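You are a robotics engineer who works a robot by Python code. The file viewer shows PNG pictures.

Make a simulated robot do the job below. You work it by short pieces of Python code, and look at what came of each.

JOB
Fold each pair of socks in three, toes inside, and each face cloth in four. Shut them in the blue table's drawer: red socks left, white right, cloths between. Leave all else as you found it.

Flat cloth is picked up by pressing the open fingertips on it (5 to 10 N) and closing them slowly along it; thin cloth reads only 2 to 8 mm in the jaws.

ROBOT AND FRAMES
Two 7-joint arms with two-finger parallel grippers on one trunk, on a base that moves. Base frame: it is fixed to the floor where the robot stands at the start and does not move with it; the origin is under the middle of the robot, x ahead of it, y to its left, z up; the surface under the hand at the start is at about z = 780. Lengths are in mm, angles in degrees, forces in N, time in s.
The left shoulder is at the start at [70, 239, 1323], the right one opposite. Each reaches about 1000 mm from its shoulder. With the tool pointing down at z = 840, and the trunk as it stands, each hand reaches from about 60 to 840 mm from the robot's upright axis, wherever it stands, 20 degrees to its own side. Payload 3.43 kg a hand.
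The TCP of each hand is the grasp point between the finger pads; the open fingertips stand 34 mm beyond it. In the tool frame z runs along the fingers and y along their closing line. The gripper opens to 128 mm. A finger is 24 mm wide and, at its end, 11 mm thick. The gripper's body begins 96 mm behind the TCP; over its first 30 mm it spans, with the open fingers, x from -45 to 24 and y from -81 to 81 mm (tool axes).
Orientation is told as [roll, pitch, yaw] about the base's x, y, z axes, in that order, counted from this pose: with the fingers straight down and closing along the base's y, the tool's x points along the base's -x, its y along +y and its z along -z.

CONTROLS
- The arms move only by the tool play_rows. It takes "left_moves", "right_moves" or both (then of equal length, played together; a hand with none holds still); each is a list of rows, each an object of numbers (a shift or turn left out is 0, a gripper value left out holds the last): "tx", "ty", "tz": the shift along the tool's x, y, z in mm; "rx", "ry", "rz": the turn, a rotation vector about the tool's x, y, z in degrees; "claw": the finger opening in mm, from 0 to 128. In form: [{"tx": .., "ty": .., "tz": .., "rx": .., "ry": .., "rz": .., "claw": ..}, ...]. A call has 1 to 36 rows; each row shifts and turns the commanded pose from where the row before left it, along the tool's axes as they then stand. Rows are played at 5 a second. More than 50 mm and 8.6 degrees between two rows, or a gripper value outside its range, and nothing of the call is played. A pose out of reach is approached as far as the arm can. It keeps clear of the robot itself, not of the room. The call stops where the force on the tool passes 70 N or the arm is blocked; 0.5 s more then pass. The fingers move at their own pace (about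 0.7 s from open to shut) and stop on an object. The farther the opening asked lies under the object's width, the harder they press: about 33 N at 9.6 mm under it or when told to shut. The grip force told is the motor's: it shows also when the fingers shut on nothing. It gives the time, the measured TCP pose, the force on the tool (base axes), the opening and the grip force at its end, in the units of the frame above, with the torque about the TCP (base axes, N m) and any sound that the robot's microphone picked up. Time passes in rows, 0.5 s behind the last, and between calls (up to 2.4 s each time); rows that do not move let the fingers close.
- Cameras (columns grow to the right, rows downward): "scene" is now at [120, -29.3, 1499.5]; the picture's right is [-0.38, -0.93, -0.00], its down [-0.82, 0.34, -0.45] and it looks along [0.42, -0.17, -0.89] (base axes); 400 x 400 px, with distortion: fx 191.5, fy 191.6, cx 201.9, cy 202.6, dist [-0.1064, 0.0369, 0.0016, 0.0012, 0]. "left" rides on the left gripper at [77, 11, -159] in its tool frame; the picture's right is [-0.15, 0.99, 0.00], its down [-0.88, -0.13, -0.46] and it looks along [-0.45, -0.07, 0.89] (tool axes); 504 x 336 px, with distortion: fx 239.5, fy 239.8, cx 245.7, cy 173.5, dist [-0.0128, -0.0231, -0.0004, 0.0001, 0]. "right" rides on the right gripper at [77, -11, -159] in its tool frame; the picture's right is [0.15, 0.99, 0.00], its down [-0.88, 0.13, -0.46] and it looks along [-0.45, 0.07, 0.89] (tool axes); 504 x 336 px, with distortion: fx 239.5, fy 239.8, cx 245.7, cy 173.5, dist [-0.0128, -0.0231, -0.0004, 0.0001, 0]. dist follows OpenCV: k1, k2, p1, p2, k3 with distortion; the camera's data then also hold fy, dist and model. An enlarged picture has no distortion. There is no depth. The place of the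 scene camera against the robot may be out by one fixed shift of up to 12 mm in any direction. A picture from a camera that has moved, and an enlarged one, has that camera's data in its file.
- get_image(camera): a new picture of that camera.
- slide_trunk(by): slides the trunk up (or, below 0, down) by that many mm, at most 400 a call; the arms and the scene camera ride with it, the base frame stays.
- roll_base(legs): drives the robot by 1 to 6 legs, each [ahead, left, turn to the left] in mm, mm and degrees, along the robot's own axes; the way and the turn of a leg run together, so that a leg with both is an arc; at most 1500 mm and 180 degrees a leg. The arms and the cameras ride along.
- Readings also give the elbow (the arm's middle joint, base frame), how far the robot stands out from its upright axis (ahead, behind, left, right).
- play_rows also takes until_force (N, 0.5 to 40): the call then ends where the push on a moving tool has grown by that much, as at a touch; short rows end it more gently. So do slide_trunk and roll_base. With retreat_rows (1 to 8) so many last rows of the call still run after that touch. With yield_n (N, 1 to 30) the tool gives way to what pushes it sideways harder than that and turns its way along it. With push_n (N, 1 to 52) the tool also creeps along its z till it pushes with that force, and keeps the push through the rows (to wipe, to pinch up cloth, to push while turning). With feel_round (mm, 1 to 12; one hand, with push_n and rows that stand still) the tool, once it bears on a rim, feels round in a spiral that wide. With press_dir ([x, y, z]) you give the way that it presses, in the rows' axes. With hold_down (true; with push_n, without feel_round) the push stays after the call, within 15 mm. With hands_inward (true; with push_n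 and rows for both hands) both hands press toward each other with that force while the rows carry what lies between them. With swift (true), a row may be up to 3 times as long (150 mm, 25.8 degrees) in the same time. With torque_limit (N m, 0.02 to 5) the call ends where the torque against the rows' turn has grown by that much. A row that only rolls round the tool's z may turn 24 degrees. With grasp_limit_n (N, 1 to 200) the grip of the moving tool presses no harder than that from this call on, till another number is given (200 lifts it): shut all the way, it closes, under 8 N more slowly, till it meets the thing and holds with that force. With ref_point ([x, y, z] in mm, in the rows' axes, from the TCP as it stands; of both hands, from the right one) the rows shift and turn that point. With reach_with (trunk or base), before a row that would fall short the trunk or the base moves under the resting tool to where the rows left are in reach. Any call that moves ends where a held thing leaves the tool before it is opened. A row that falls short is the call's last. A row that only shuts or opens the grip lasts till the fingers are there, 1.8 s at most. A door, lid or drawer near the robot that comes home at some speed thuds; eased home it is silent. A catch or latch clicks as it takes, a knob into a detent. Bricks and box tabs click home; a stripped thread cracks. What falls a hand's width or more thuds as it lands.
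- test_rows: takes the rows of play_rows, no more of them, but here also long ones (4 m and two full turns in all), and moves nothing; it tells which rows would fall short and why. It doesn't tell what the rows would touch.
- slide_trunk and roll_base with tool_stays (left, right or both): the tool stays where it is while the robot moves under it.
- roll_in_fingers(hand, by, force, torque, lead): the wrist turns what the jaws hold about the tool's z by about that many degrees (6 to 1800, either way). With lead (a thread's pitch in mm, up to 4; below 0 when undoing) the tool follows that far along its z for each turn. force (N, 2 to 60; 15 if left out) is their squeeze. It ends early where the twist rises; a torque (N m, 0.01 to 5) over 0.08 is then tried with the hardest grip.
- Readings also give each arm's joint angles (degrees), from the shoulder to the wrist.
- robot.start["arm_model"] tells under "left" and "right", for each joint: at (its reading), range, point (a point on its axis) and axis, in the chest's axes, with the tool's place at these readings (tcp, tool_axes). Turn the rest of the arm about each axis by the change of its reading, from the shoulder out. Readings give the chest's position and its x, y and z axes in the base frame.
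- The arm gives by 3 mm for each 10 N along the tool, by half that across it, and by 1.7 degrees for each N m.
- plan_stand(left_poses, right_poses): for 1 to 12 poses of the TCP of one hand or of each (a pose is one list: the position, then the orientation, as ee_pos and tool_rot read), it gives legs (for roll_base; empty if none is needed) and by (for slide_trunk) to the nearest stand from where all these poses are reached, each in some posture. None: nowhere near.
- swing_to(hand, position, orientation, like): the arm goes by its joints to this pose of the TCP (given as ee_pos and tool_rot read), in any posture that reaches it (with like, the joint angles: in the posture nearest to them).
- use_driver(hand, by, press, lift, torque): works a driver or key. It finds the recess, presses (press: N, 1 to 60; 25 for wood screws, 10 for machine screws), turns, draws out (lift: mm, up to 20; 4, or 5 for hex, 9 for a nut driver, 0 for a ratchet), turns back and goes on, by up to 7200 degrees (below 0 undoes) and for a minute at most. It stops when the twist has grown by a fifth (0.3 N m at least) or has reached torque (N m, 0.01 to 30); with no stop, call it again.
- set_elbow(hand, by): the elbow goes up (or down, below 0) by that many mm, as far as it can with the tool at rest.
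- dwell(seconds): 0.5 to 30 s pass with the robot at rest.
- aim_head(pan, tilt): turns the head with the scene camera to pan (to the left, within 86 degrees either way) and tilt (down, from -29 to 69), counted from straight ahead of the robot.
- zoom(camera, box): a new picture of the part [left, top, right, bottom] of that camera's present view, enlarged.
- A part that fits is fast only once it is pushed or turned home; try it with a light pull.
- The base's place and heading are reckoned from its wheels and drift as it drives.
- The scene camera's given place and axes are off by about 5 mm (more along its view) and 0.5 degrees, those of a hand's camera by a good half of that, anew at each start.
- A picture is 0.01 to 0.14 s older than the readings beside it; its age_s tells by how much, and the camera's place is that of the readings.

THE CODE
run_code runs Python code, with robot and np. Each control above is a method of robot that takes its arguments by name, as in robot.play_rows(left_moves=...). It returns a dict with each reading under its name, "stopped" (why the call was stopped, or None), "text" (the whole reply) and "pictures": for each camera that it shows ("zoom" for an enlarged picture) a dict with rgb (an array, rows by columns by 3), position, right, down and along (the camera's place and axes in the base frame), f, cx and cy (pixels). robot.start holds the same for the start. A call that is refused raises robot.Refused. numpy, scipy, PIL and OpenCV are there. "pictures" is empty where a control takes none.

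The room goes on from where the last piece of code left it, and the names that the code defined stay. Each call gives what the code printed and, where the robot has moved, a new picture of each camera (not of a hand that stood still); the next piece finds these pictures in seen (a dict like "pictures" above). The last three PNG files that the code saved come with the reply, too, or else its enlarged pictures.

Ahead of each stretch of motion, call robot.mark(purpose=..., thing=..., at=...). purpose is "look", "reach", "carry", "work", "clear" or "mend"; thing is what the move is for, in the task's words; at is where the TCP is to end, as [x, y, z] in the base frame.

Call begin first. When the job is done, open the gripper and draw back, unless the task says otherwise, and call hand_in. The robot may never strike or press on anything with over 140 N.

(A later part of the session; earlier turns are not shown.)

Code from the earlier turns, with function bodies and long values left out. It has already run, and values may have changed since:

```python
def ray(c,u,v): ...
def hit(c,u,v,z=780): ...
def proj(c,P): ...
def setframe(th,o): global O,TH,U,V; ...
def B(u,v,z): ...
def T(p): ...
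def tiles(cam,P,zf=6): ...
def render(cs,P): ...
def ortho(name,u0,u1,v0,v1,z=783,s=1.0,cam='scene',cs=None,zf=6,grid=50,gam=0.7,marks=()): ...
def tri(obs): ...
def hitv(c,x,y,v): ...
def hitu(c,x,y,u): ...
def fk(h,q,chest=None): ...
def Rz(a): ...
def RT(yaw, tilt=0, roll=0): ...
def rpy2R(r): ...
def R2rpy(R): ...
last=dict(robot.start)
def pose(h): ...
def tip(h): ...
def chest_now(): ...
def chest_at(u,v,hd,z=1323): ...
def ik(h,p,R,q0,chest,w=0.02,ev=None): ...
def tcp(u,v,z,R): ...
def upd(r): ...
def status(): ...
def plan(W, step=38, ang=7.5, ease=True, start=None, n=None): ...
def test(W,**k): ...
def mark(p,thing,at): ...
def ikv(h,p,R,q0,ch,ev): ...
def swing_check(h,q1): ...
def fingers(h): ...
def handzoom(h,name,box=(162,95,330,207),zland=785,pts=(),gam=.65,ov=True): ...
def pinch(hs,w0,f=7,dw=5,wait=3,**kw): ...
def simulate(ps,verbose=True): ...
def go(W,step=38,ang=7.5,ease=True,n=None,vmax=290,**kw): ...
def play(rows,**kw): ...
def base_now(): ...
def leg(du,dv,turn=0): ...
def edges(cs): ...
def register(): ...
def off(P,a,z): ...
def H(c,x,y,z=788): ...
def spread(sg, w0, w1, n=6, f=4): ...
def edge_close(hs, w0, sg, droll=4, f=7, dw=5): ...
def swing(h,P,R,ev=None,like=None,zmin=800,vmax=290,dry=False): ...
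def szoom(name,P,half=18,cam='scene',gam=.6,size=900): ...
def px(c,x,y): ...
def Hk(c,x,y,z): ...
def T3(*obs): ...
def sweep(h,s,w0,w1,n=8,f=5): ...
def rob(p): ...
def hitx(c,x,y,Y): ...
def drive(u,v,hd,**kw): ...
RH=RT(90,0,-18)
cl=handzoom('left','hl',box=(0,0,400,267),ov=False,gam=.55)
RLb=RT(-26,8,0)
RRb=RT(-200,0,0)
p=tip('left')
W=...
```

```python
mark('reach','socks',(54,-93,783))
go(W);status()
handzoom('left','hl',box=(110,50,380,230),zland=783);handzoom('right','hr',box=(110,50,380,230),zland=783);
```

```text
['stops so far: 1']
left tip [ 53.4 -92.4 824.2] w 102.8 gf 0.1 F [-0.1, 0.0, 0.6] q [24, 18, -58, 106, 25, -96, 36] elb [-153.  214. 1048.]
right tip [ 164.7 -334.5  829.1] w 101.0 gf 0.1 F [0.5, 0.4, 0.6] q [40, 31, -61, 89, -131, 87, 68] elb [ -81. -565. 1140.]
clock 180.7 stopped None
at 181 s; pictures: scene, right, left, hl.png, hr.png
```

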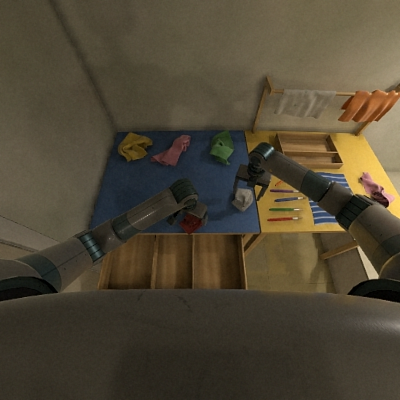

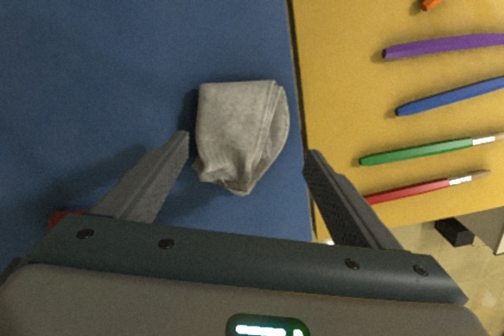

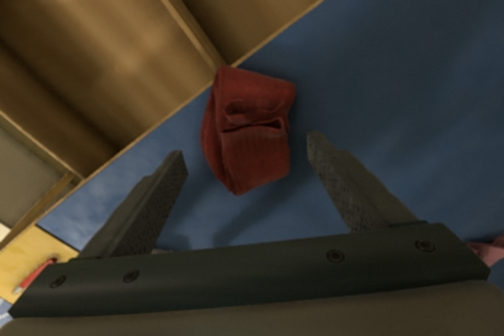

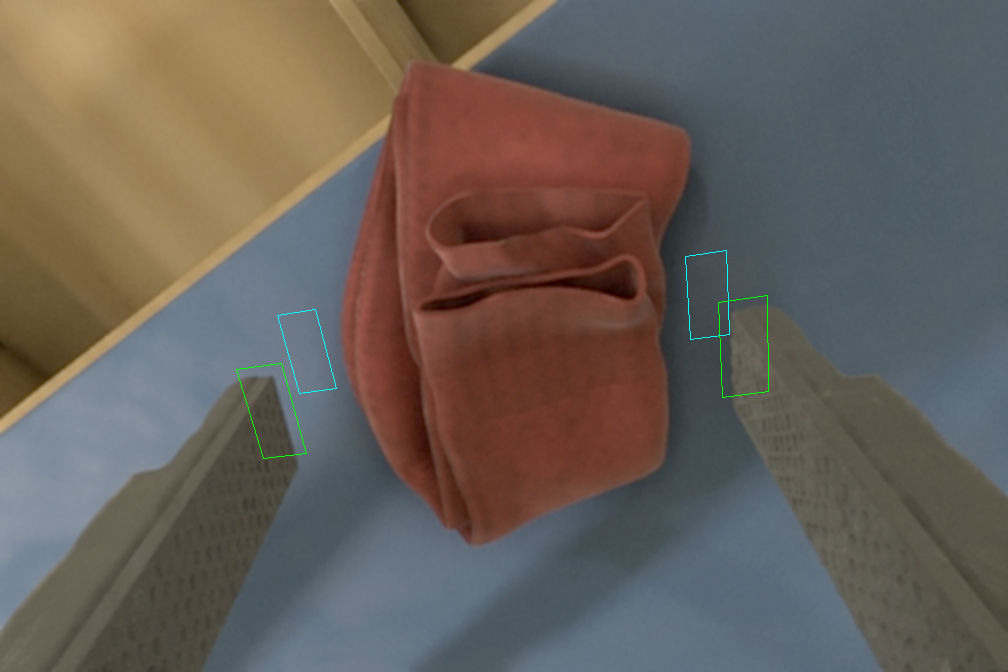

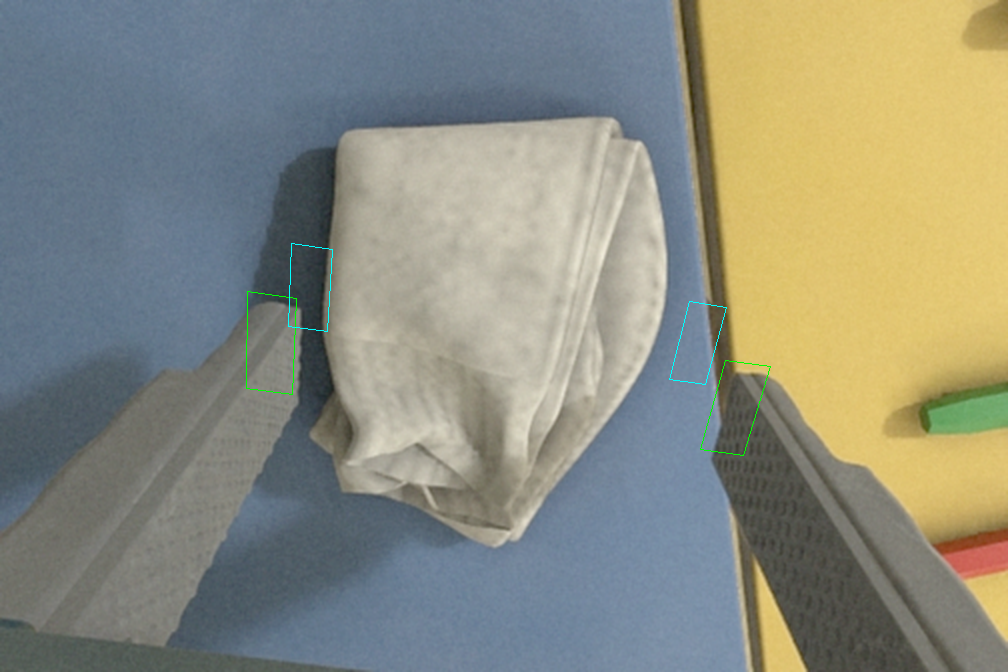

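```python
go({'left':[((60,-95,783.5),RLb)],'right':[((166,-333,782.5),RRb)]},step=16)
ws=np.linspace(100,46,8)[1:]
play({'left':[{'claw':w} for w in ws],'right':[{'claw':w} for w in ws]});status()
handzoom('left','hl',box=(140,70,350,210),ov=False);handzoom('right','hr',box=(140,70,350,210),ov=False);
```

```text
['stops so far: 1']
['stops so far: 1']
left tip [ 59.6 -95.2 784.2] w 46.0 gf 0.1 F [-0.9, 0.6, 0.9] q [23, 17, -60, 100, 24, -90, 34] elb [-156.  208. 1044.]
right tip [ 166.3 -332.5  782.3] w 46.2 gf 0.3 F [-0.1, -0.6, 0.6] q [38, 29, -62, 83, -134, 82, 65] elb [ -88. -551. 1124.]
clock 208.3 stopped None
at 209 s; pictures: scene, right, left, hl.png, hr.png
```

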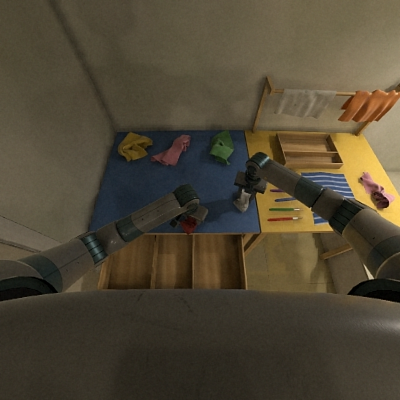

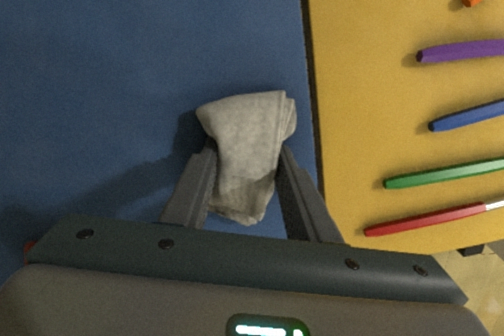

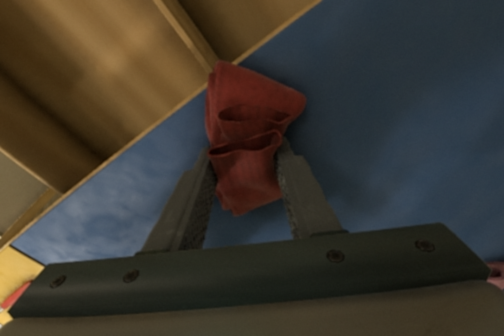

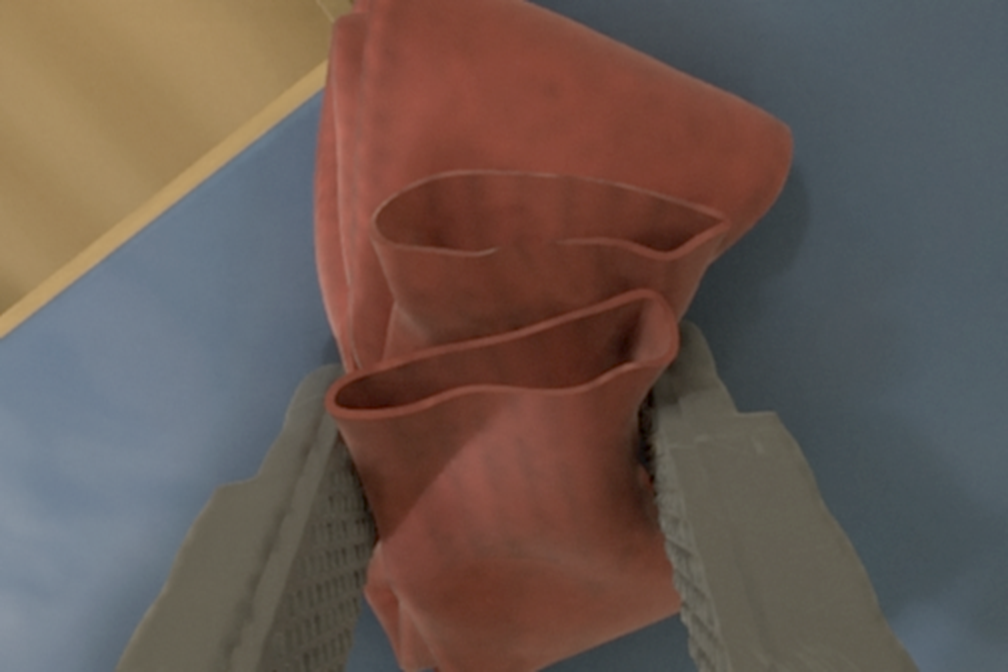

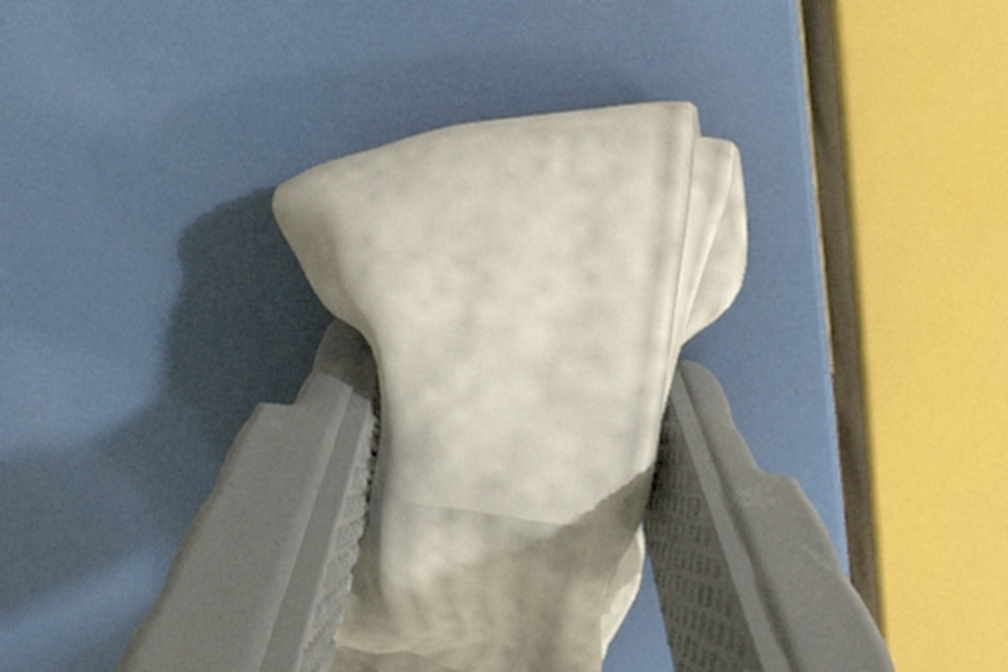

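```python
mark('carry','socks',(-125,200,668))
play({'left':[{'claw':41},{'claw':36}],'right':[{'claw':41},{'claw':36}]})
go({h:[(tip(h)+[0,0,45],)] for h in ('left','right')},step=16);status()
handzoom('left','hl',box=(140,60,350,200),ov=False);handzoom('right','hr',box=(140,60,350,200),ov=False)
s1=szoom('z1',(110,-215,810),45)
```

```text
['stops so far: 1']
['stops so far: 1']
left tip [ 60.5 -95.4 828.9] w 36.2 gf 0.0 F [0.4, 0.0, 0.0] q [25, 17, -59, 106, 25, -96, 36] elb [-146.  211. 1050.]
right tip [ 166.2 -333.   827.4] w 36.2 gf 0.2 F [0.0, -0.2, 0.0] q [40, 31, -61, 89, -131, 87, 68] elb [ -81. -564. 1139.]
clock 220.8 stopped None
at 222 s; pictures: scene, right, left, hl.png, hr.png, z1.png
```

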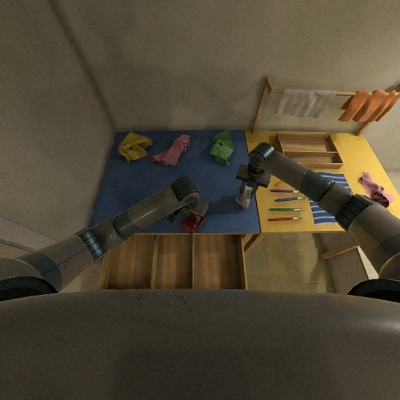

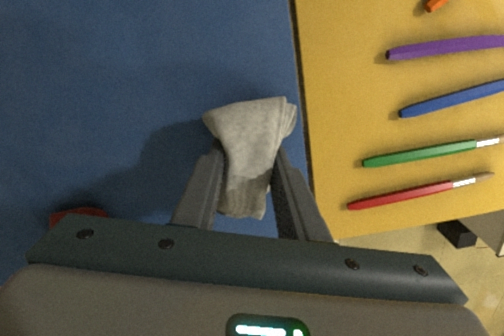

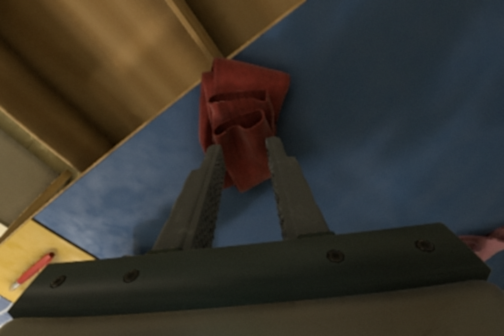

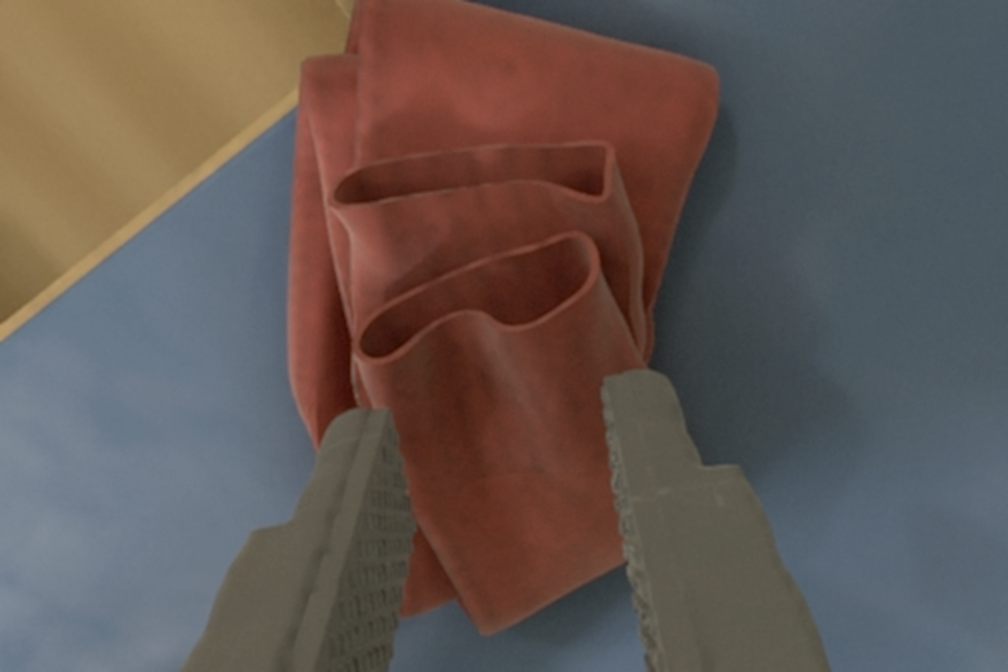

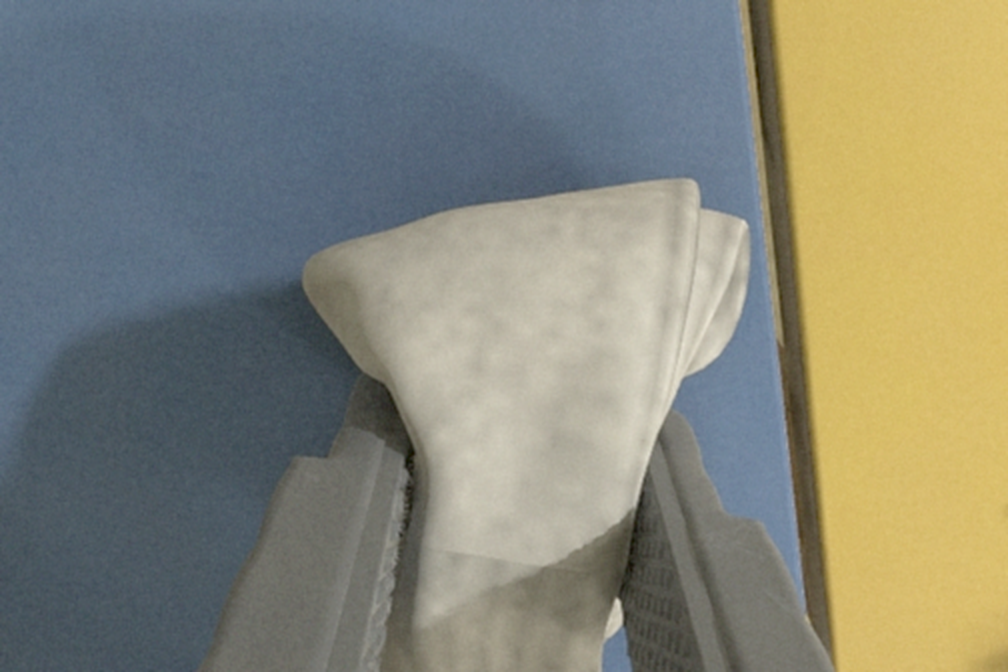

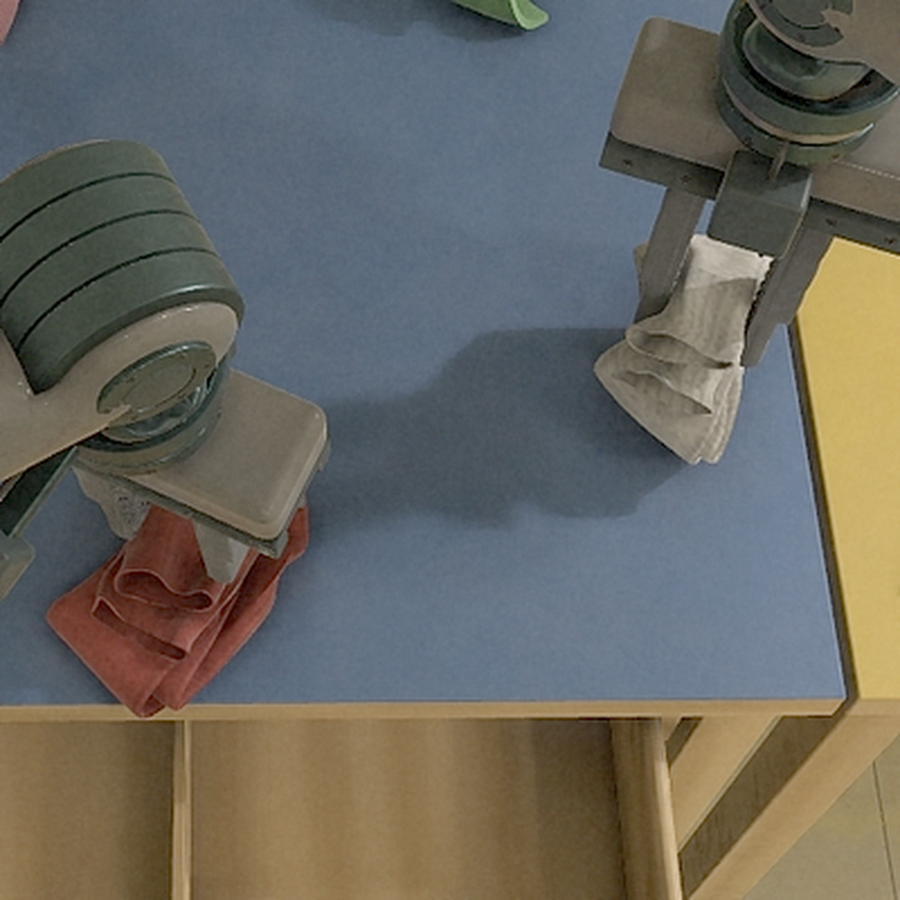

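```python
mark('carry','white socks',(-125,-200,664))
RRd=RT(-182,0,0);pl=tip('left')
W={'right':[((140,-325,838),RRb,28),((-20,-250,838),RT(-192,0,0)),((-118,-202,800),RRd),((-125,-200,730),RRd),((-125,-200,685),RRd)],
   'left':[(pl+[0,0,2],RLb,60),(pl+[0,0,4],RLb,104),(None,),(None,),(None,)]}
test(W,step=28)
go(W,step=28);status()
handzoom('left','hl',box=(110,40,380,220),zland=783);handzoom('right','hr',box=(60,20,440,273),ov=False)
s1=szoom('z1',(55,-90,800),20)
```

```text
rows 17
 sim right err 0.0 elbow v max -517 min z 1043 end [-203. -517. 1043.] q [19, 25, -82, 102, -158, 80, 80]
 sim left err 0.0 elbow v max 210 min z 1050 end [-142.  210. 1050.] q [25, 17, -58, 105, 26, -97, 36]
every row is in reach
['stops so far: 1']
left tip [ 59.9 -94.5 832.7] w 104.0 gf 0.0 F [0.5, 0.8, -0.4] q [25, 17, -58, 106, 26, -97, 36] elb [-144.  211. 1051.]
right tip [-123.6 -199.3  683.8] w 28.4 gf 0.1 F [0.1, 0.0, 0.2] q [19, 24, -82, 101, -158, 80, 81] elb [-204. -516. 1042.]
clock 226.5 stopped None
at 226 s; pictures: scene, right, left, hl.png, hr.png, z1.png
```

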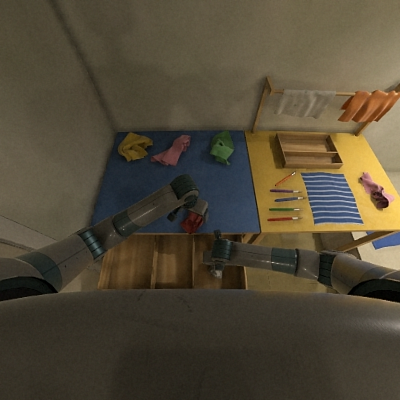

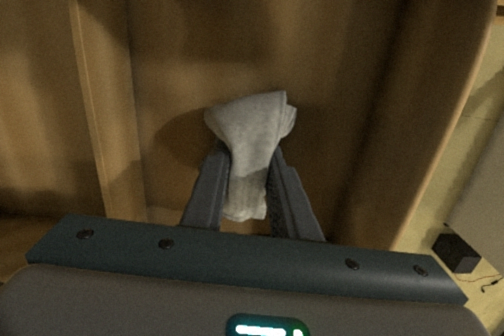

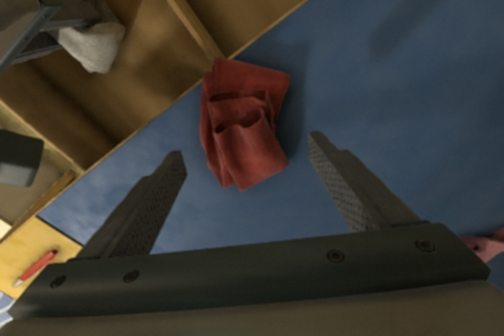

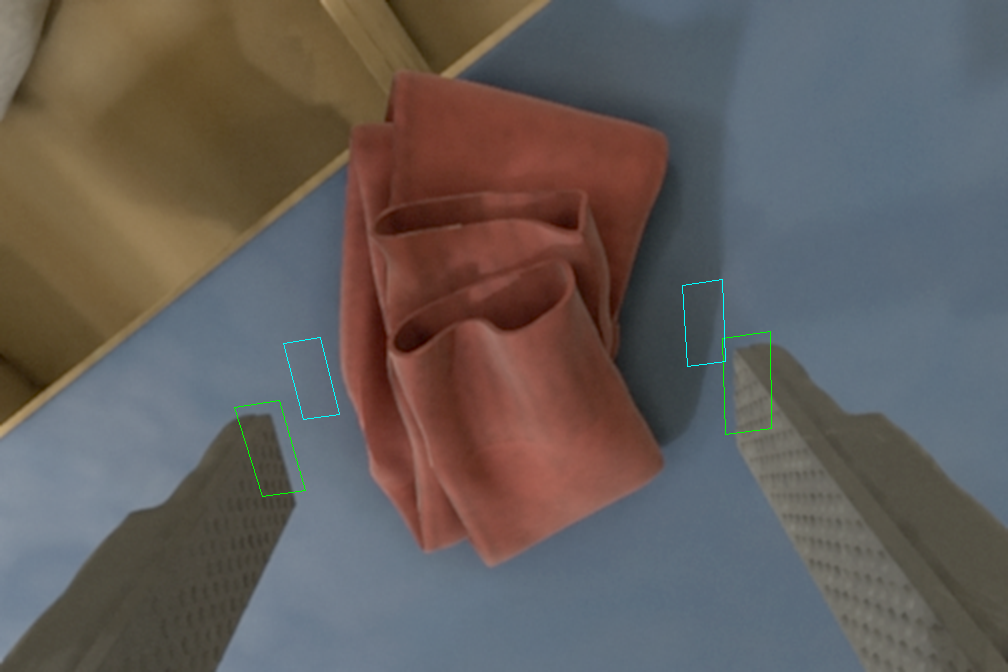

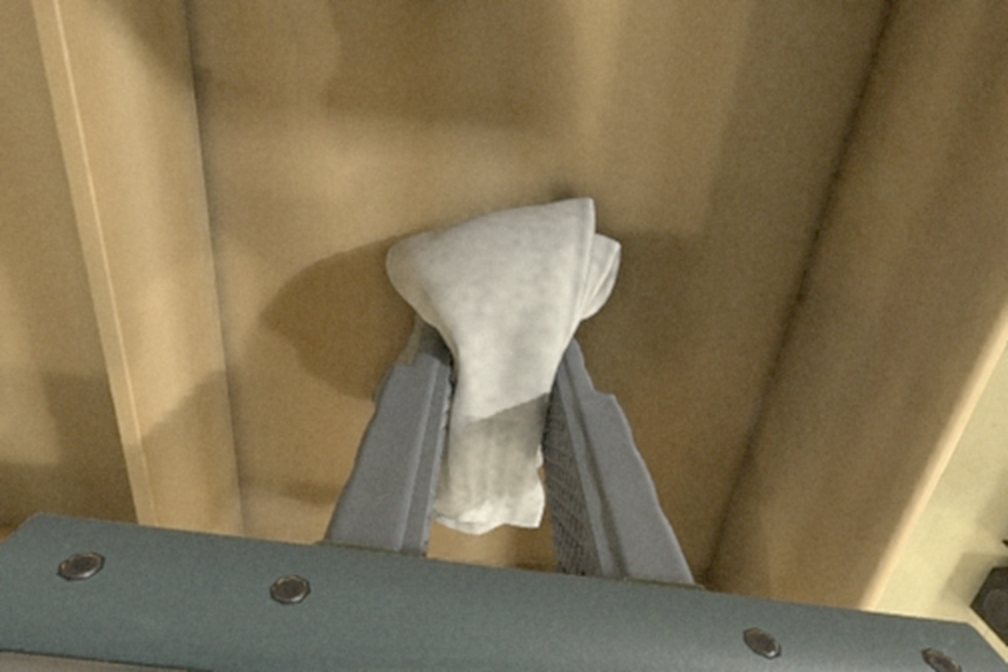

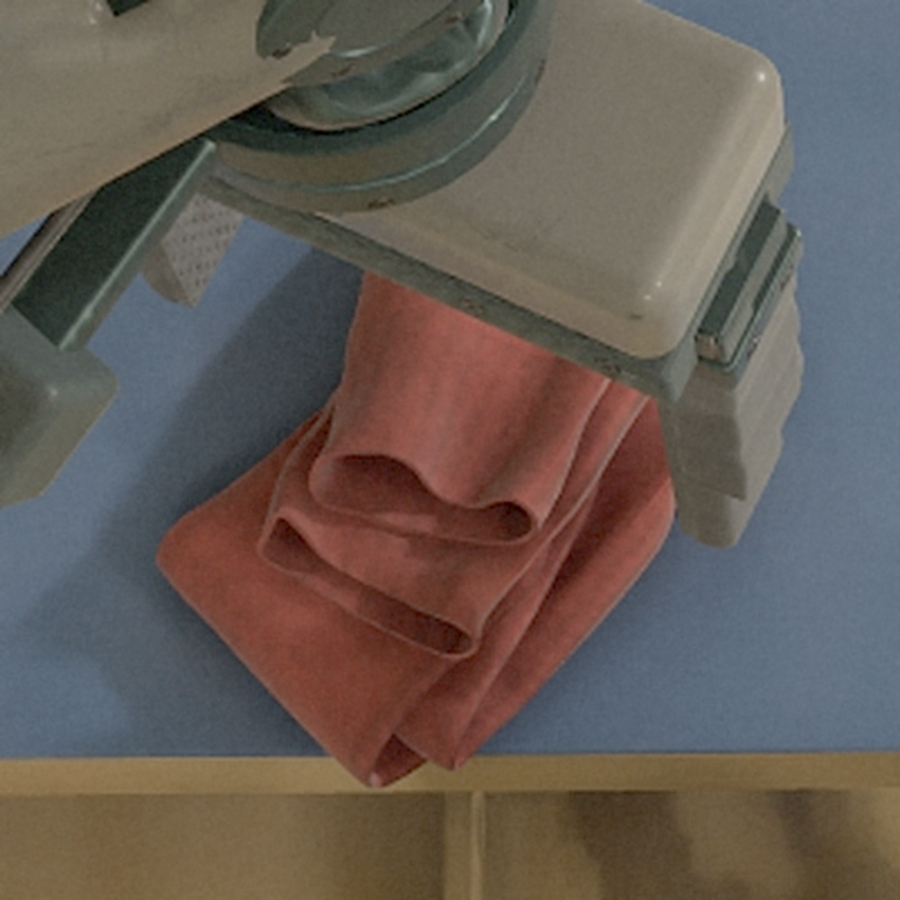

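```python
p=tip('right')
go({'right':[((p[0],p[1],656),RRd)]},n=8,ease=False,until_force=3);status()
zf=tip('right')[2]
mark('clear','white socks',(-110,-205,800))
p=tip('right')
go({'right':[(p+[0,0,2],RRd,60),(p+[0,0,3],RRd,96)]},n=5,ease=False)
go({'right':[(p+[5,0,80],RRd),((-90,-215,815),RRd,70)]});status()
handzoom('right','hr',box=(140,40,360,187),ov=False)
s1=szoom('z1',(-125,-200,680),20)
```

```text
['stops so far: 1', "stopped in row 8 (right hand): the force on the tool changed by as much as was asked; the commanded pose now lies on the row's line, as far along as the tool got"]
left tip [ 60.  -94.3 832.4] w 104.0 gf 0.0 F [-0.3, 0.3, -0.4] q [25, 17, -58, 106, 27, -97, 36] elb [-144.  211. 1051.]
right tip [-123.6 -198.7  662.4] w 28.4 gf 0.5 F [-0.5, -0.7, 2.1] q [18, 24, -83, 97, -158, 77, 79] elb [-208. -511. 1038.]
clock 228.7 stopped stopped in row 8 (right hand): the force on the tool changed by as much as was asked; the commanded pose now lies on the row's line, as far along as the tool got
['stops so far: 1']
['stops so far: 1']
left tip [ 59.8 -94.5 832.8] w 104.0 gf 0.0 F [-0.3, 0.6, -0.2] q [25, 17, -58, 106, 26, -97, 36] elb [-144.  211. 1051.]
right tip [ -90.1 -215.4  815.5] w 70.2 gf 0.1 F [0.0, 0.0, -1.1] q [25, 29, -77, 121, -149, 97, 83] elb [-164. -546. 1072.]
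clock 232.0 stopped None
at 232 s; pictures: scene, right, hr.png, z1.png
```

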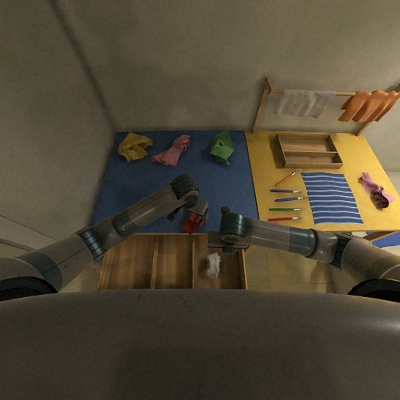

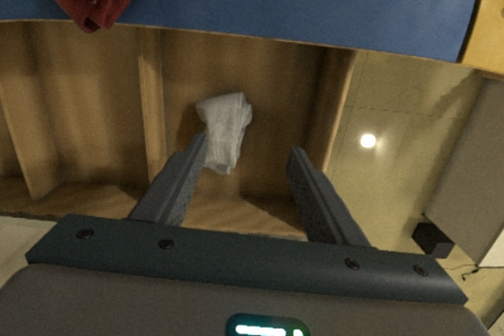

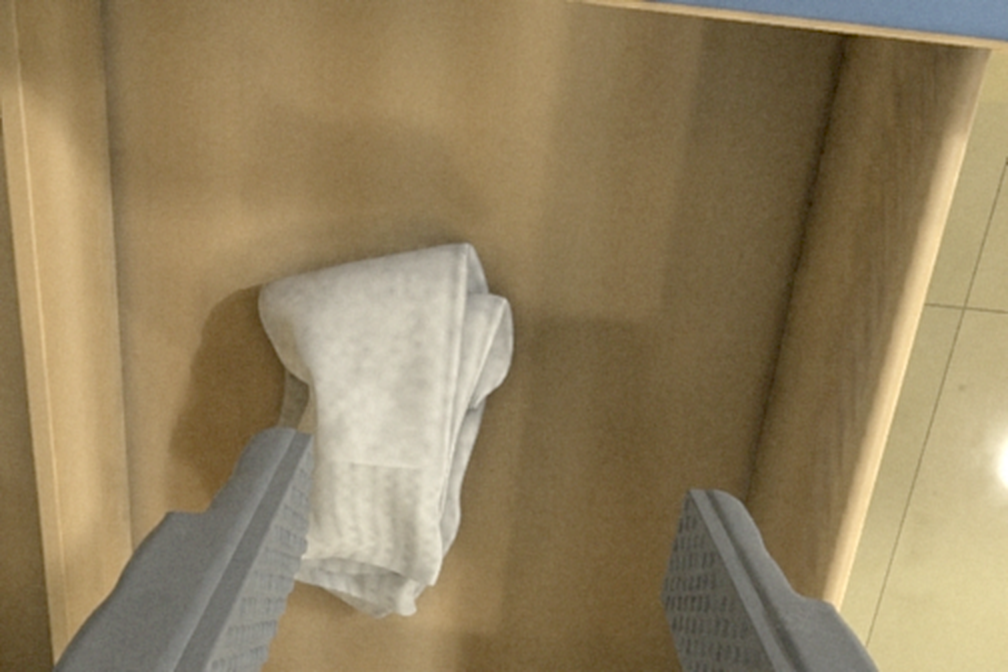

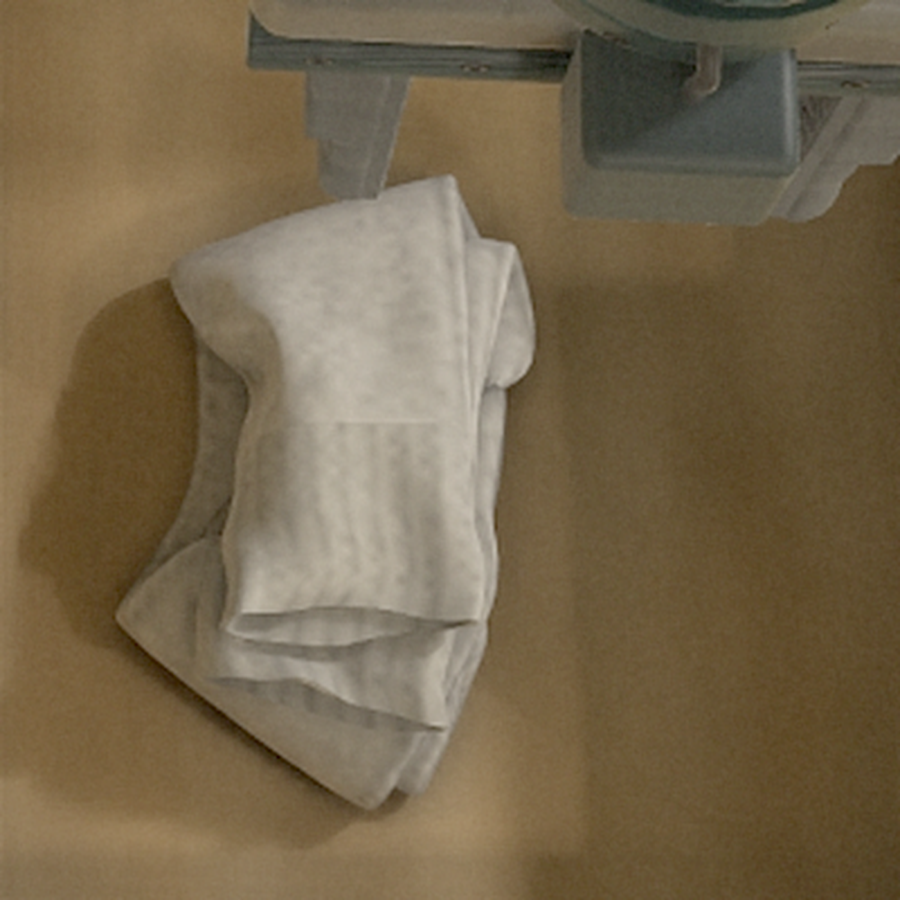

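```python
s1=szoom('z1',(-125,-200,680),18);s3=szoom('z3',(-125,-195,680),40,'right');s2=szoom('z2',(-125,-195,680),36,'left')
```

```text
at 232 s; pictures: z1.png, z3.png, z2.png
```

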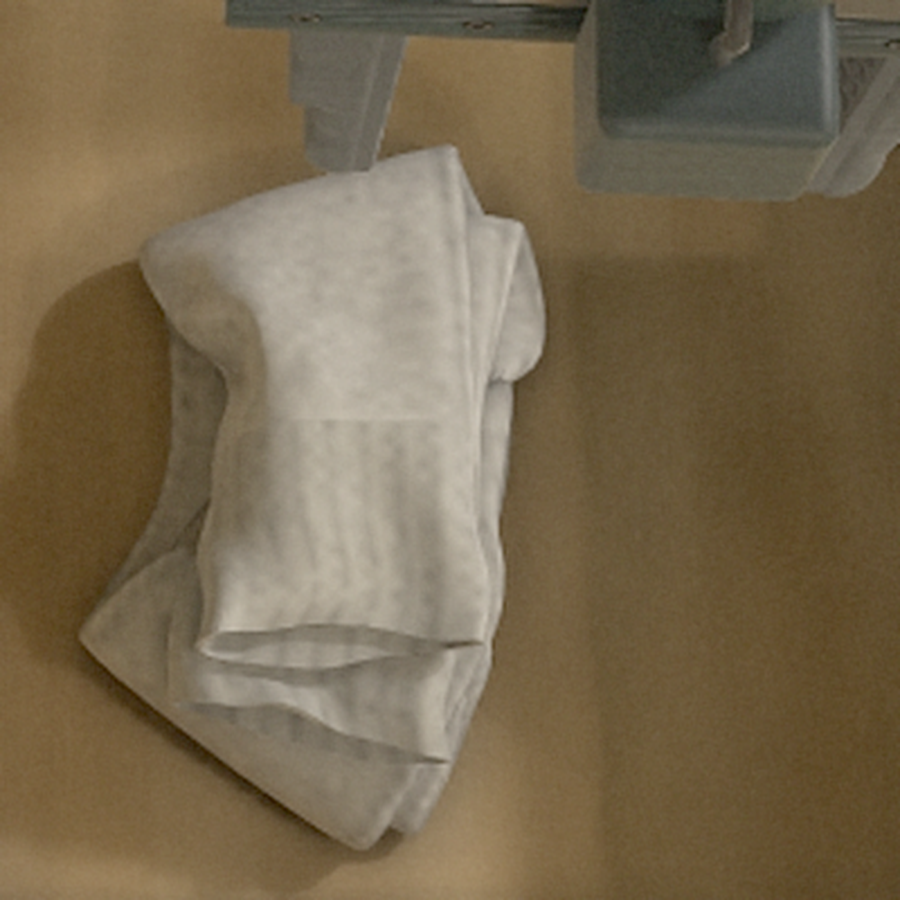

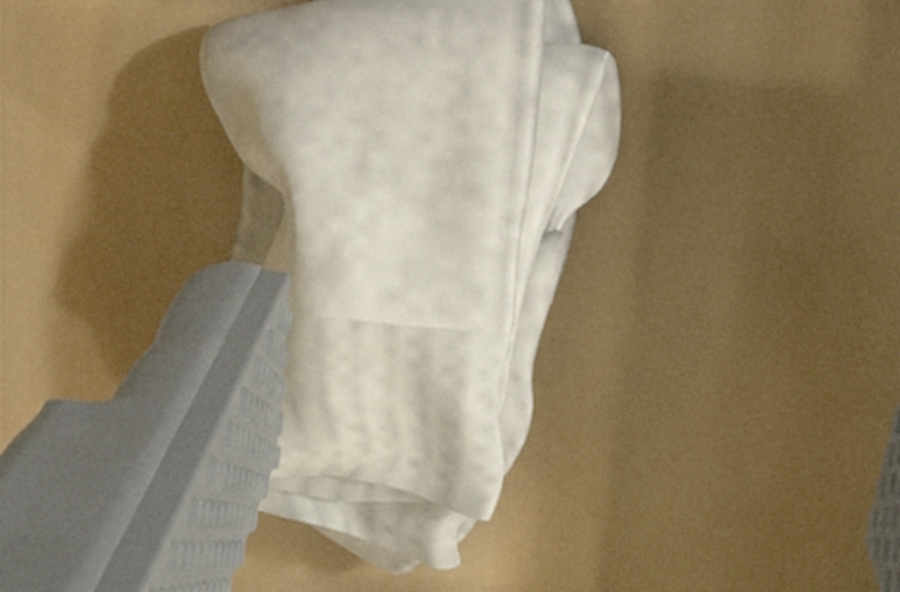

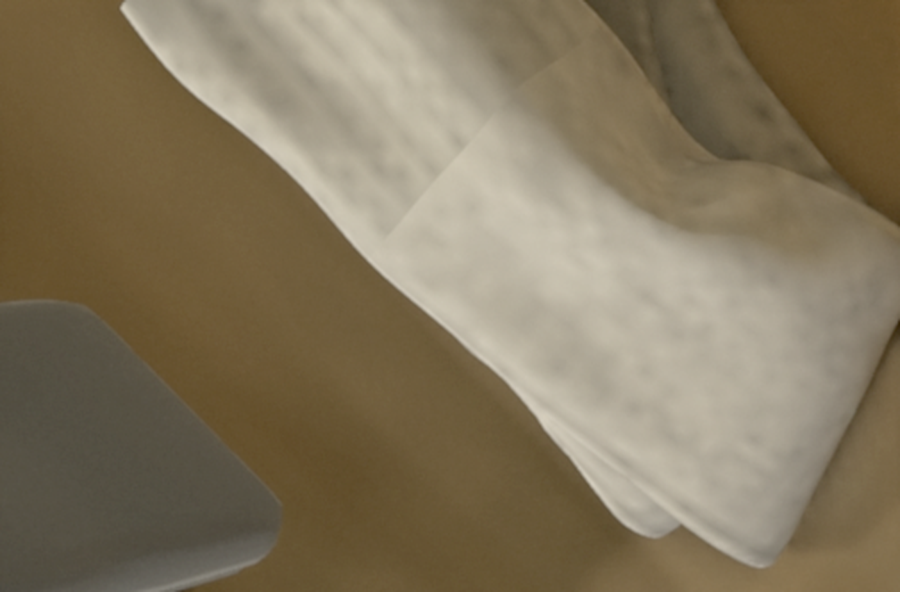

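```python
print(T3((s1,440,420),(s3,475,329),(s2,386,238)))
print(T3((s1,484,643),(s3,490,519),(s2,122,10)))
print(T3((s1,453,147),(s2,765,565)))
print(T3((s1,446,761),(s3,457,566)))
```

```text
(array([-123.6, -199.3,  702.3]), array([2.6, 1.5, 1.2]))
(array([-162.6, -205.8,  700.4]), array([2.6, 1.1, 1.7]))
(array([ -64. , -205.3,  668.7]), array([2., 2.]))
(array([-182.2, -198.9,  681.8]), array([2., 2.]))
at 232 s; pictures: none, as the robot has not moved
```

```python
mark('mend','red socks',(63,-100,782))
RLb=RT(-26,3,0)
go({'left':[((62,-99,805),RLb,102),((62,-99,781),RLb)]},step=18);status()
ws=np.linspace(102,20,10)[1:]
play({'left':[{'claw':w} for w in ws]});status()
mark('carry','red socks',(-125,200,664))
go({'left':[(tip('left')+[0,0,50],)]},step=16);status()
handzoom('left','hl',box=(140,60,350,200),ov=False)
s1=szoom('z1',(55,-90,830),24)
```

```text
['stops so far: 1']
left tip [ 62.2 -98.9 781.2] w 104.0 gf 0.1 F [0.1, -0.4, 0.5] q [25, 14, -59, 95, 27, -93, 33] elb [-142.  189. 1047.]
right tip [ -90.2 -215.2  815.5] w 70.2 gf 0.1 F [-0.1, 0.1, -0.7] q [25, 29, -77, 121, -149, 97, 83] elb [-164. -546. 1072.]
clock 233.4 stopped None
['stops so far: 1']
left tip [ 62.1 -98.9 781.5] w 20.2 gf 2.5 F [-0.1, -0.5, 0.6] q [25, 14, -59, 95, 27, -93, 33] elb [-142.  188. 1047.]
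right tip [ -90.2 -215.2  815.5] w 70.2 gf 0.1 F [-0.1, 0.3, -1.0] q [25, 29, -77, 121, -149, 97, 83] elb [-164. -546. 1072.]
clock 242.2 stopped None
['stops so far: 1']
left tip [ 62.2 -98.8 830.8] w 20.0 gf 1.8 F [0.6, 0.4, -0.2] q [27, 15, -58, 102, 29, -100, 35] elb [-131.  191. 1054.]
right tip [ -90.2 -215.1  815.5] w 70.2 gf 0.2 F [0.0, 0.3, -0.9] q [25, 29, -77, 121, -149, 97, 83] elb [-164. -546. 1072.]
clock 244.0 stopped None
at 245 s; pictures: scene, left, hl.png, z1.png
```

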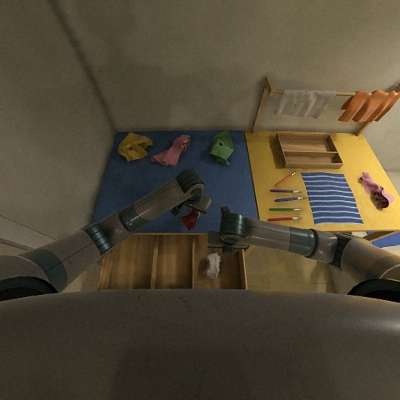

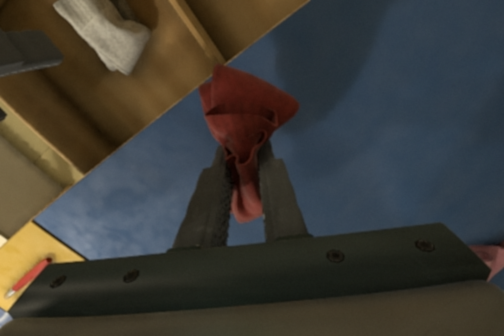

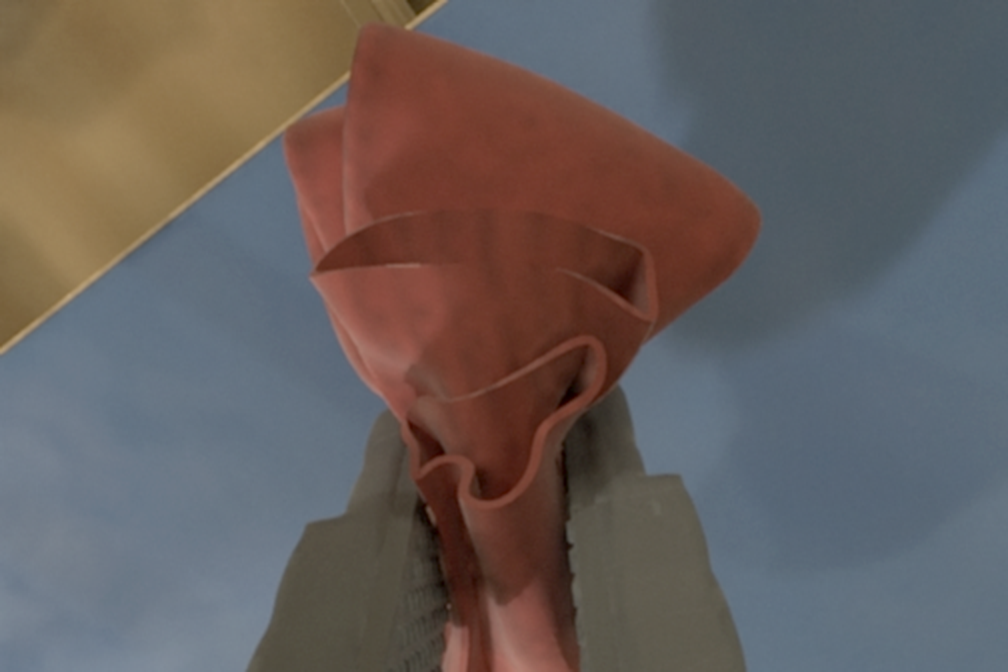

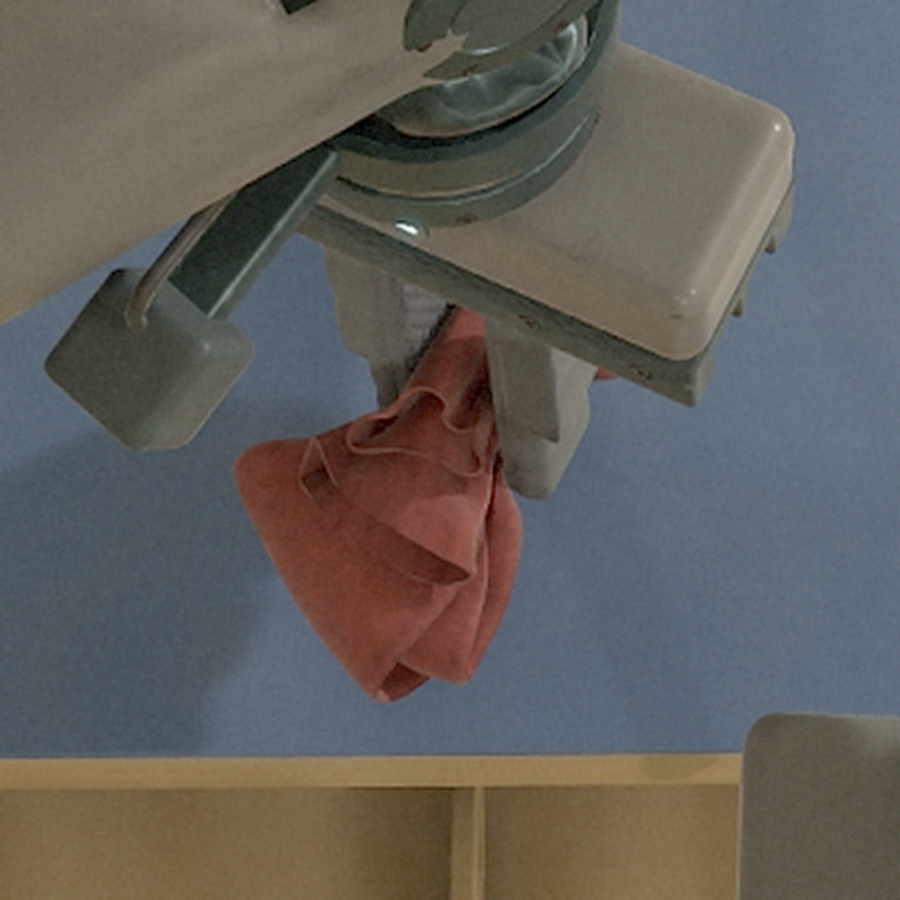

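```python
RLd=RT(0,2,0)
q=swing('left',(-112,188,825),RLd,ev=190,dry=True)
ch=chest_now()
for z in (760,663):
    q,e,pts=ik('left',tcp(-115,190,z,RLd),RLd,q,ch);print(q.round(),e,pts[3].round())
```

```text
swing [ -20.   10.    6.  129.   12. -107.    2.] 0.0 elbow [-450.  190. 1014.] min z 823.0 max elbow v 193.0
[[  60.  -97.  832. -131.  193. 1053.   46.  -91. 1102.]
 [  50.  -93.  837. -166.  191. 1035.   38.  -69. 1106.]
 [  41.  -78.  840. -203.  190. 1021.   29.  -40. 1107.]
 [  31.  -52.  839. -242.  190. 1010.   16.   -7. 1105.]
 [  17.  -17.  836. -282.  189. 1003.   -1.   30. 1101.]
 [  -3.   26.  831. -323.  189.  999.  -23.   70. 1097.]
 [ -31.   76.  826. -365.  189. 1000.  -50.  110. 1093.]
 [ -67.  130.  823. -408.  190. 1005.  -83.  150. 1092.]
 [-112.  188.  825. -450.  190. 1014. -121.  188. 1095.]]
[-22.   9.   5. 119.  10. -96.  -0.] 0.0017276787063542204 [-462.  184. 1017.]
[-20.   8.   4. 102.   9. -80.  -2.] 0.0026231817363903008 [-453.  174. 1012.]
at 245 s; pictures: none, as the robot has not moved
```

```python
swing('left',(-112,188,825),RLd,ev=190)
go({'left':[((-115,192,675),RLd)]},step=30)
p=tip('left')
go({'left':[((p[0],p[1],659),RLd)]},n=5,ease=False,until_force=3);status()
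handzoom('left','hl0',box=(100,20,400,220),ov=False)
mark('clear','red socks',(-100,190,815))
p=tip('left')
go({'left':[(p+[0,0,2],RLd,55),(p+[0,0,3],RLd,96)]},n=6,ease=False)
go({'left':[(p+[0,0,95],RLd)]});status()
s2=szoom('z2',(-115,192,680),55,'left')
s1=szoom('z1',(-115,192,680),22)
```

```text
swing [ -20.   10.    6.  129.   12. -107.    2.] 0.0 elbow [-450.  190. 1014.] min z 823.0 max elbow v 193.0
['stops so far: 1']
['stops so far: 1', "stopped in row 5 (left hand): the force on the tool changed by as much as was asked; the commanded pose now lies on the row's line, as far along as the tool got"]
left tip [-116.1  192.4  660.2] w 20.0 gf 1.8 F [1.1, 0.5, 1.5] q [-20, 9, 3, 101, 10, -79, -1] elb [-454.  179. 1014.]
right tip [ -90.1 -214.8  815.4] w 70.2 gf 0.0 F [-0.2, 0.1, -0.8] q [26, 29, -77, 121, -149, 97, 83] elb [-164. -546. 1071.]
clock 255.0 stopped stopped in row 5 (left hand): the force on the tool changed by as much as was asked; the commanded pose now lies on the row's line, as far along as the tool got
['stops so far: 1']
['stops so far: 1']
left tip [-117.   191.8  755.8] w 96.2 gf 0.1 F [0.4, -0.3, -0.5] q [-22, 10, 5, 119, 11, -94, 1] elb [-467.  191. 1020.]
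right tip [ -90.2 -214.7  815.5] w 70.2 gf 0.0 F [-0.2, 0.1, -0.8] q [26, 29, -77, 121, -149, 97, 83] elb [-163. -545. 1071.]
clock 257.9 stopped None
at 258 s; pictures: scene, left, hl0.png, z2.png, z1.png
```

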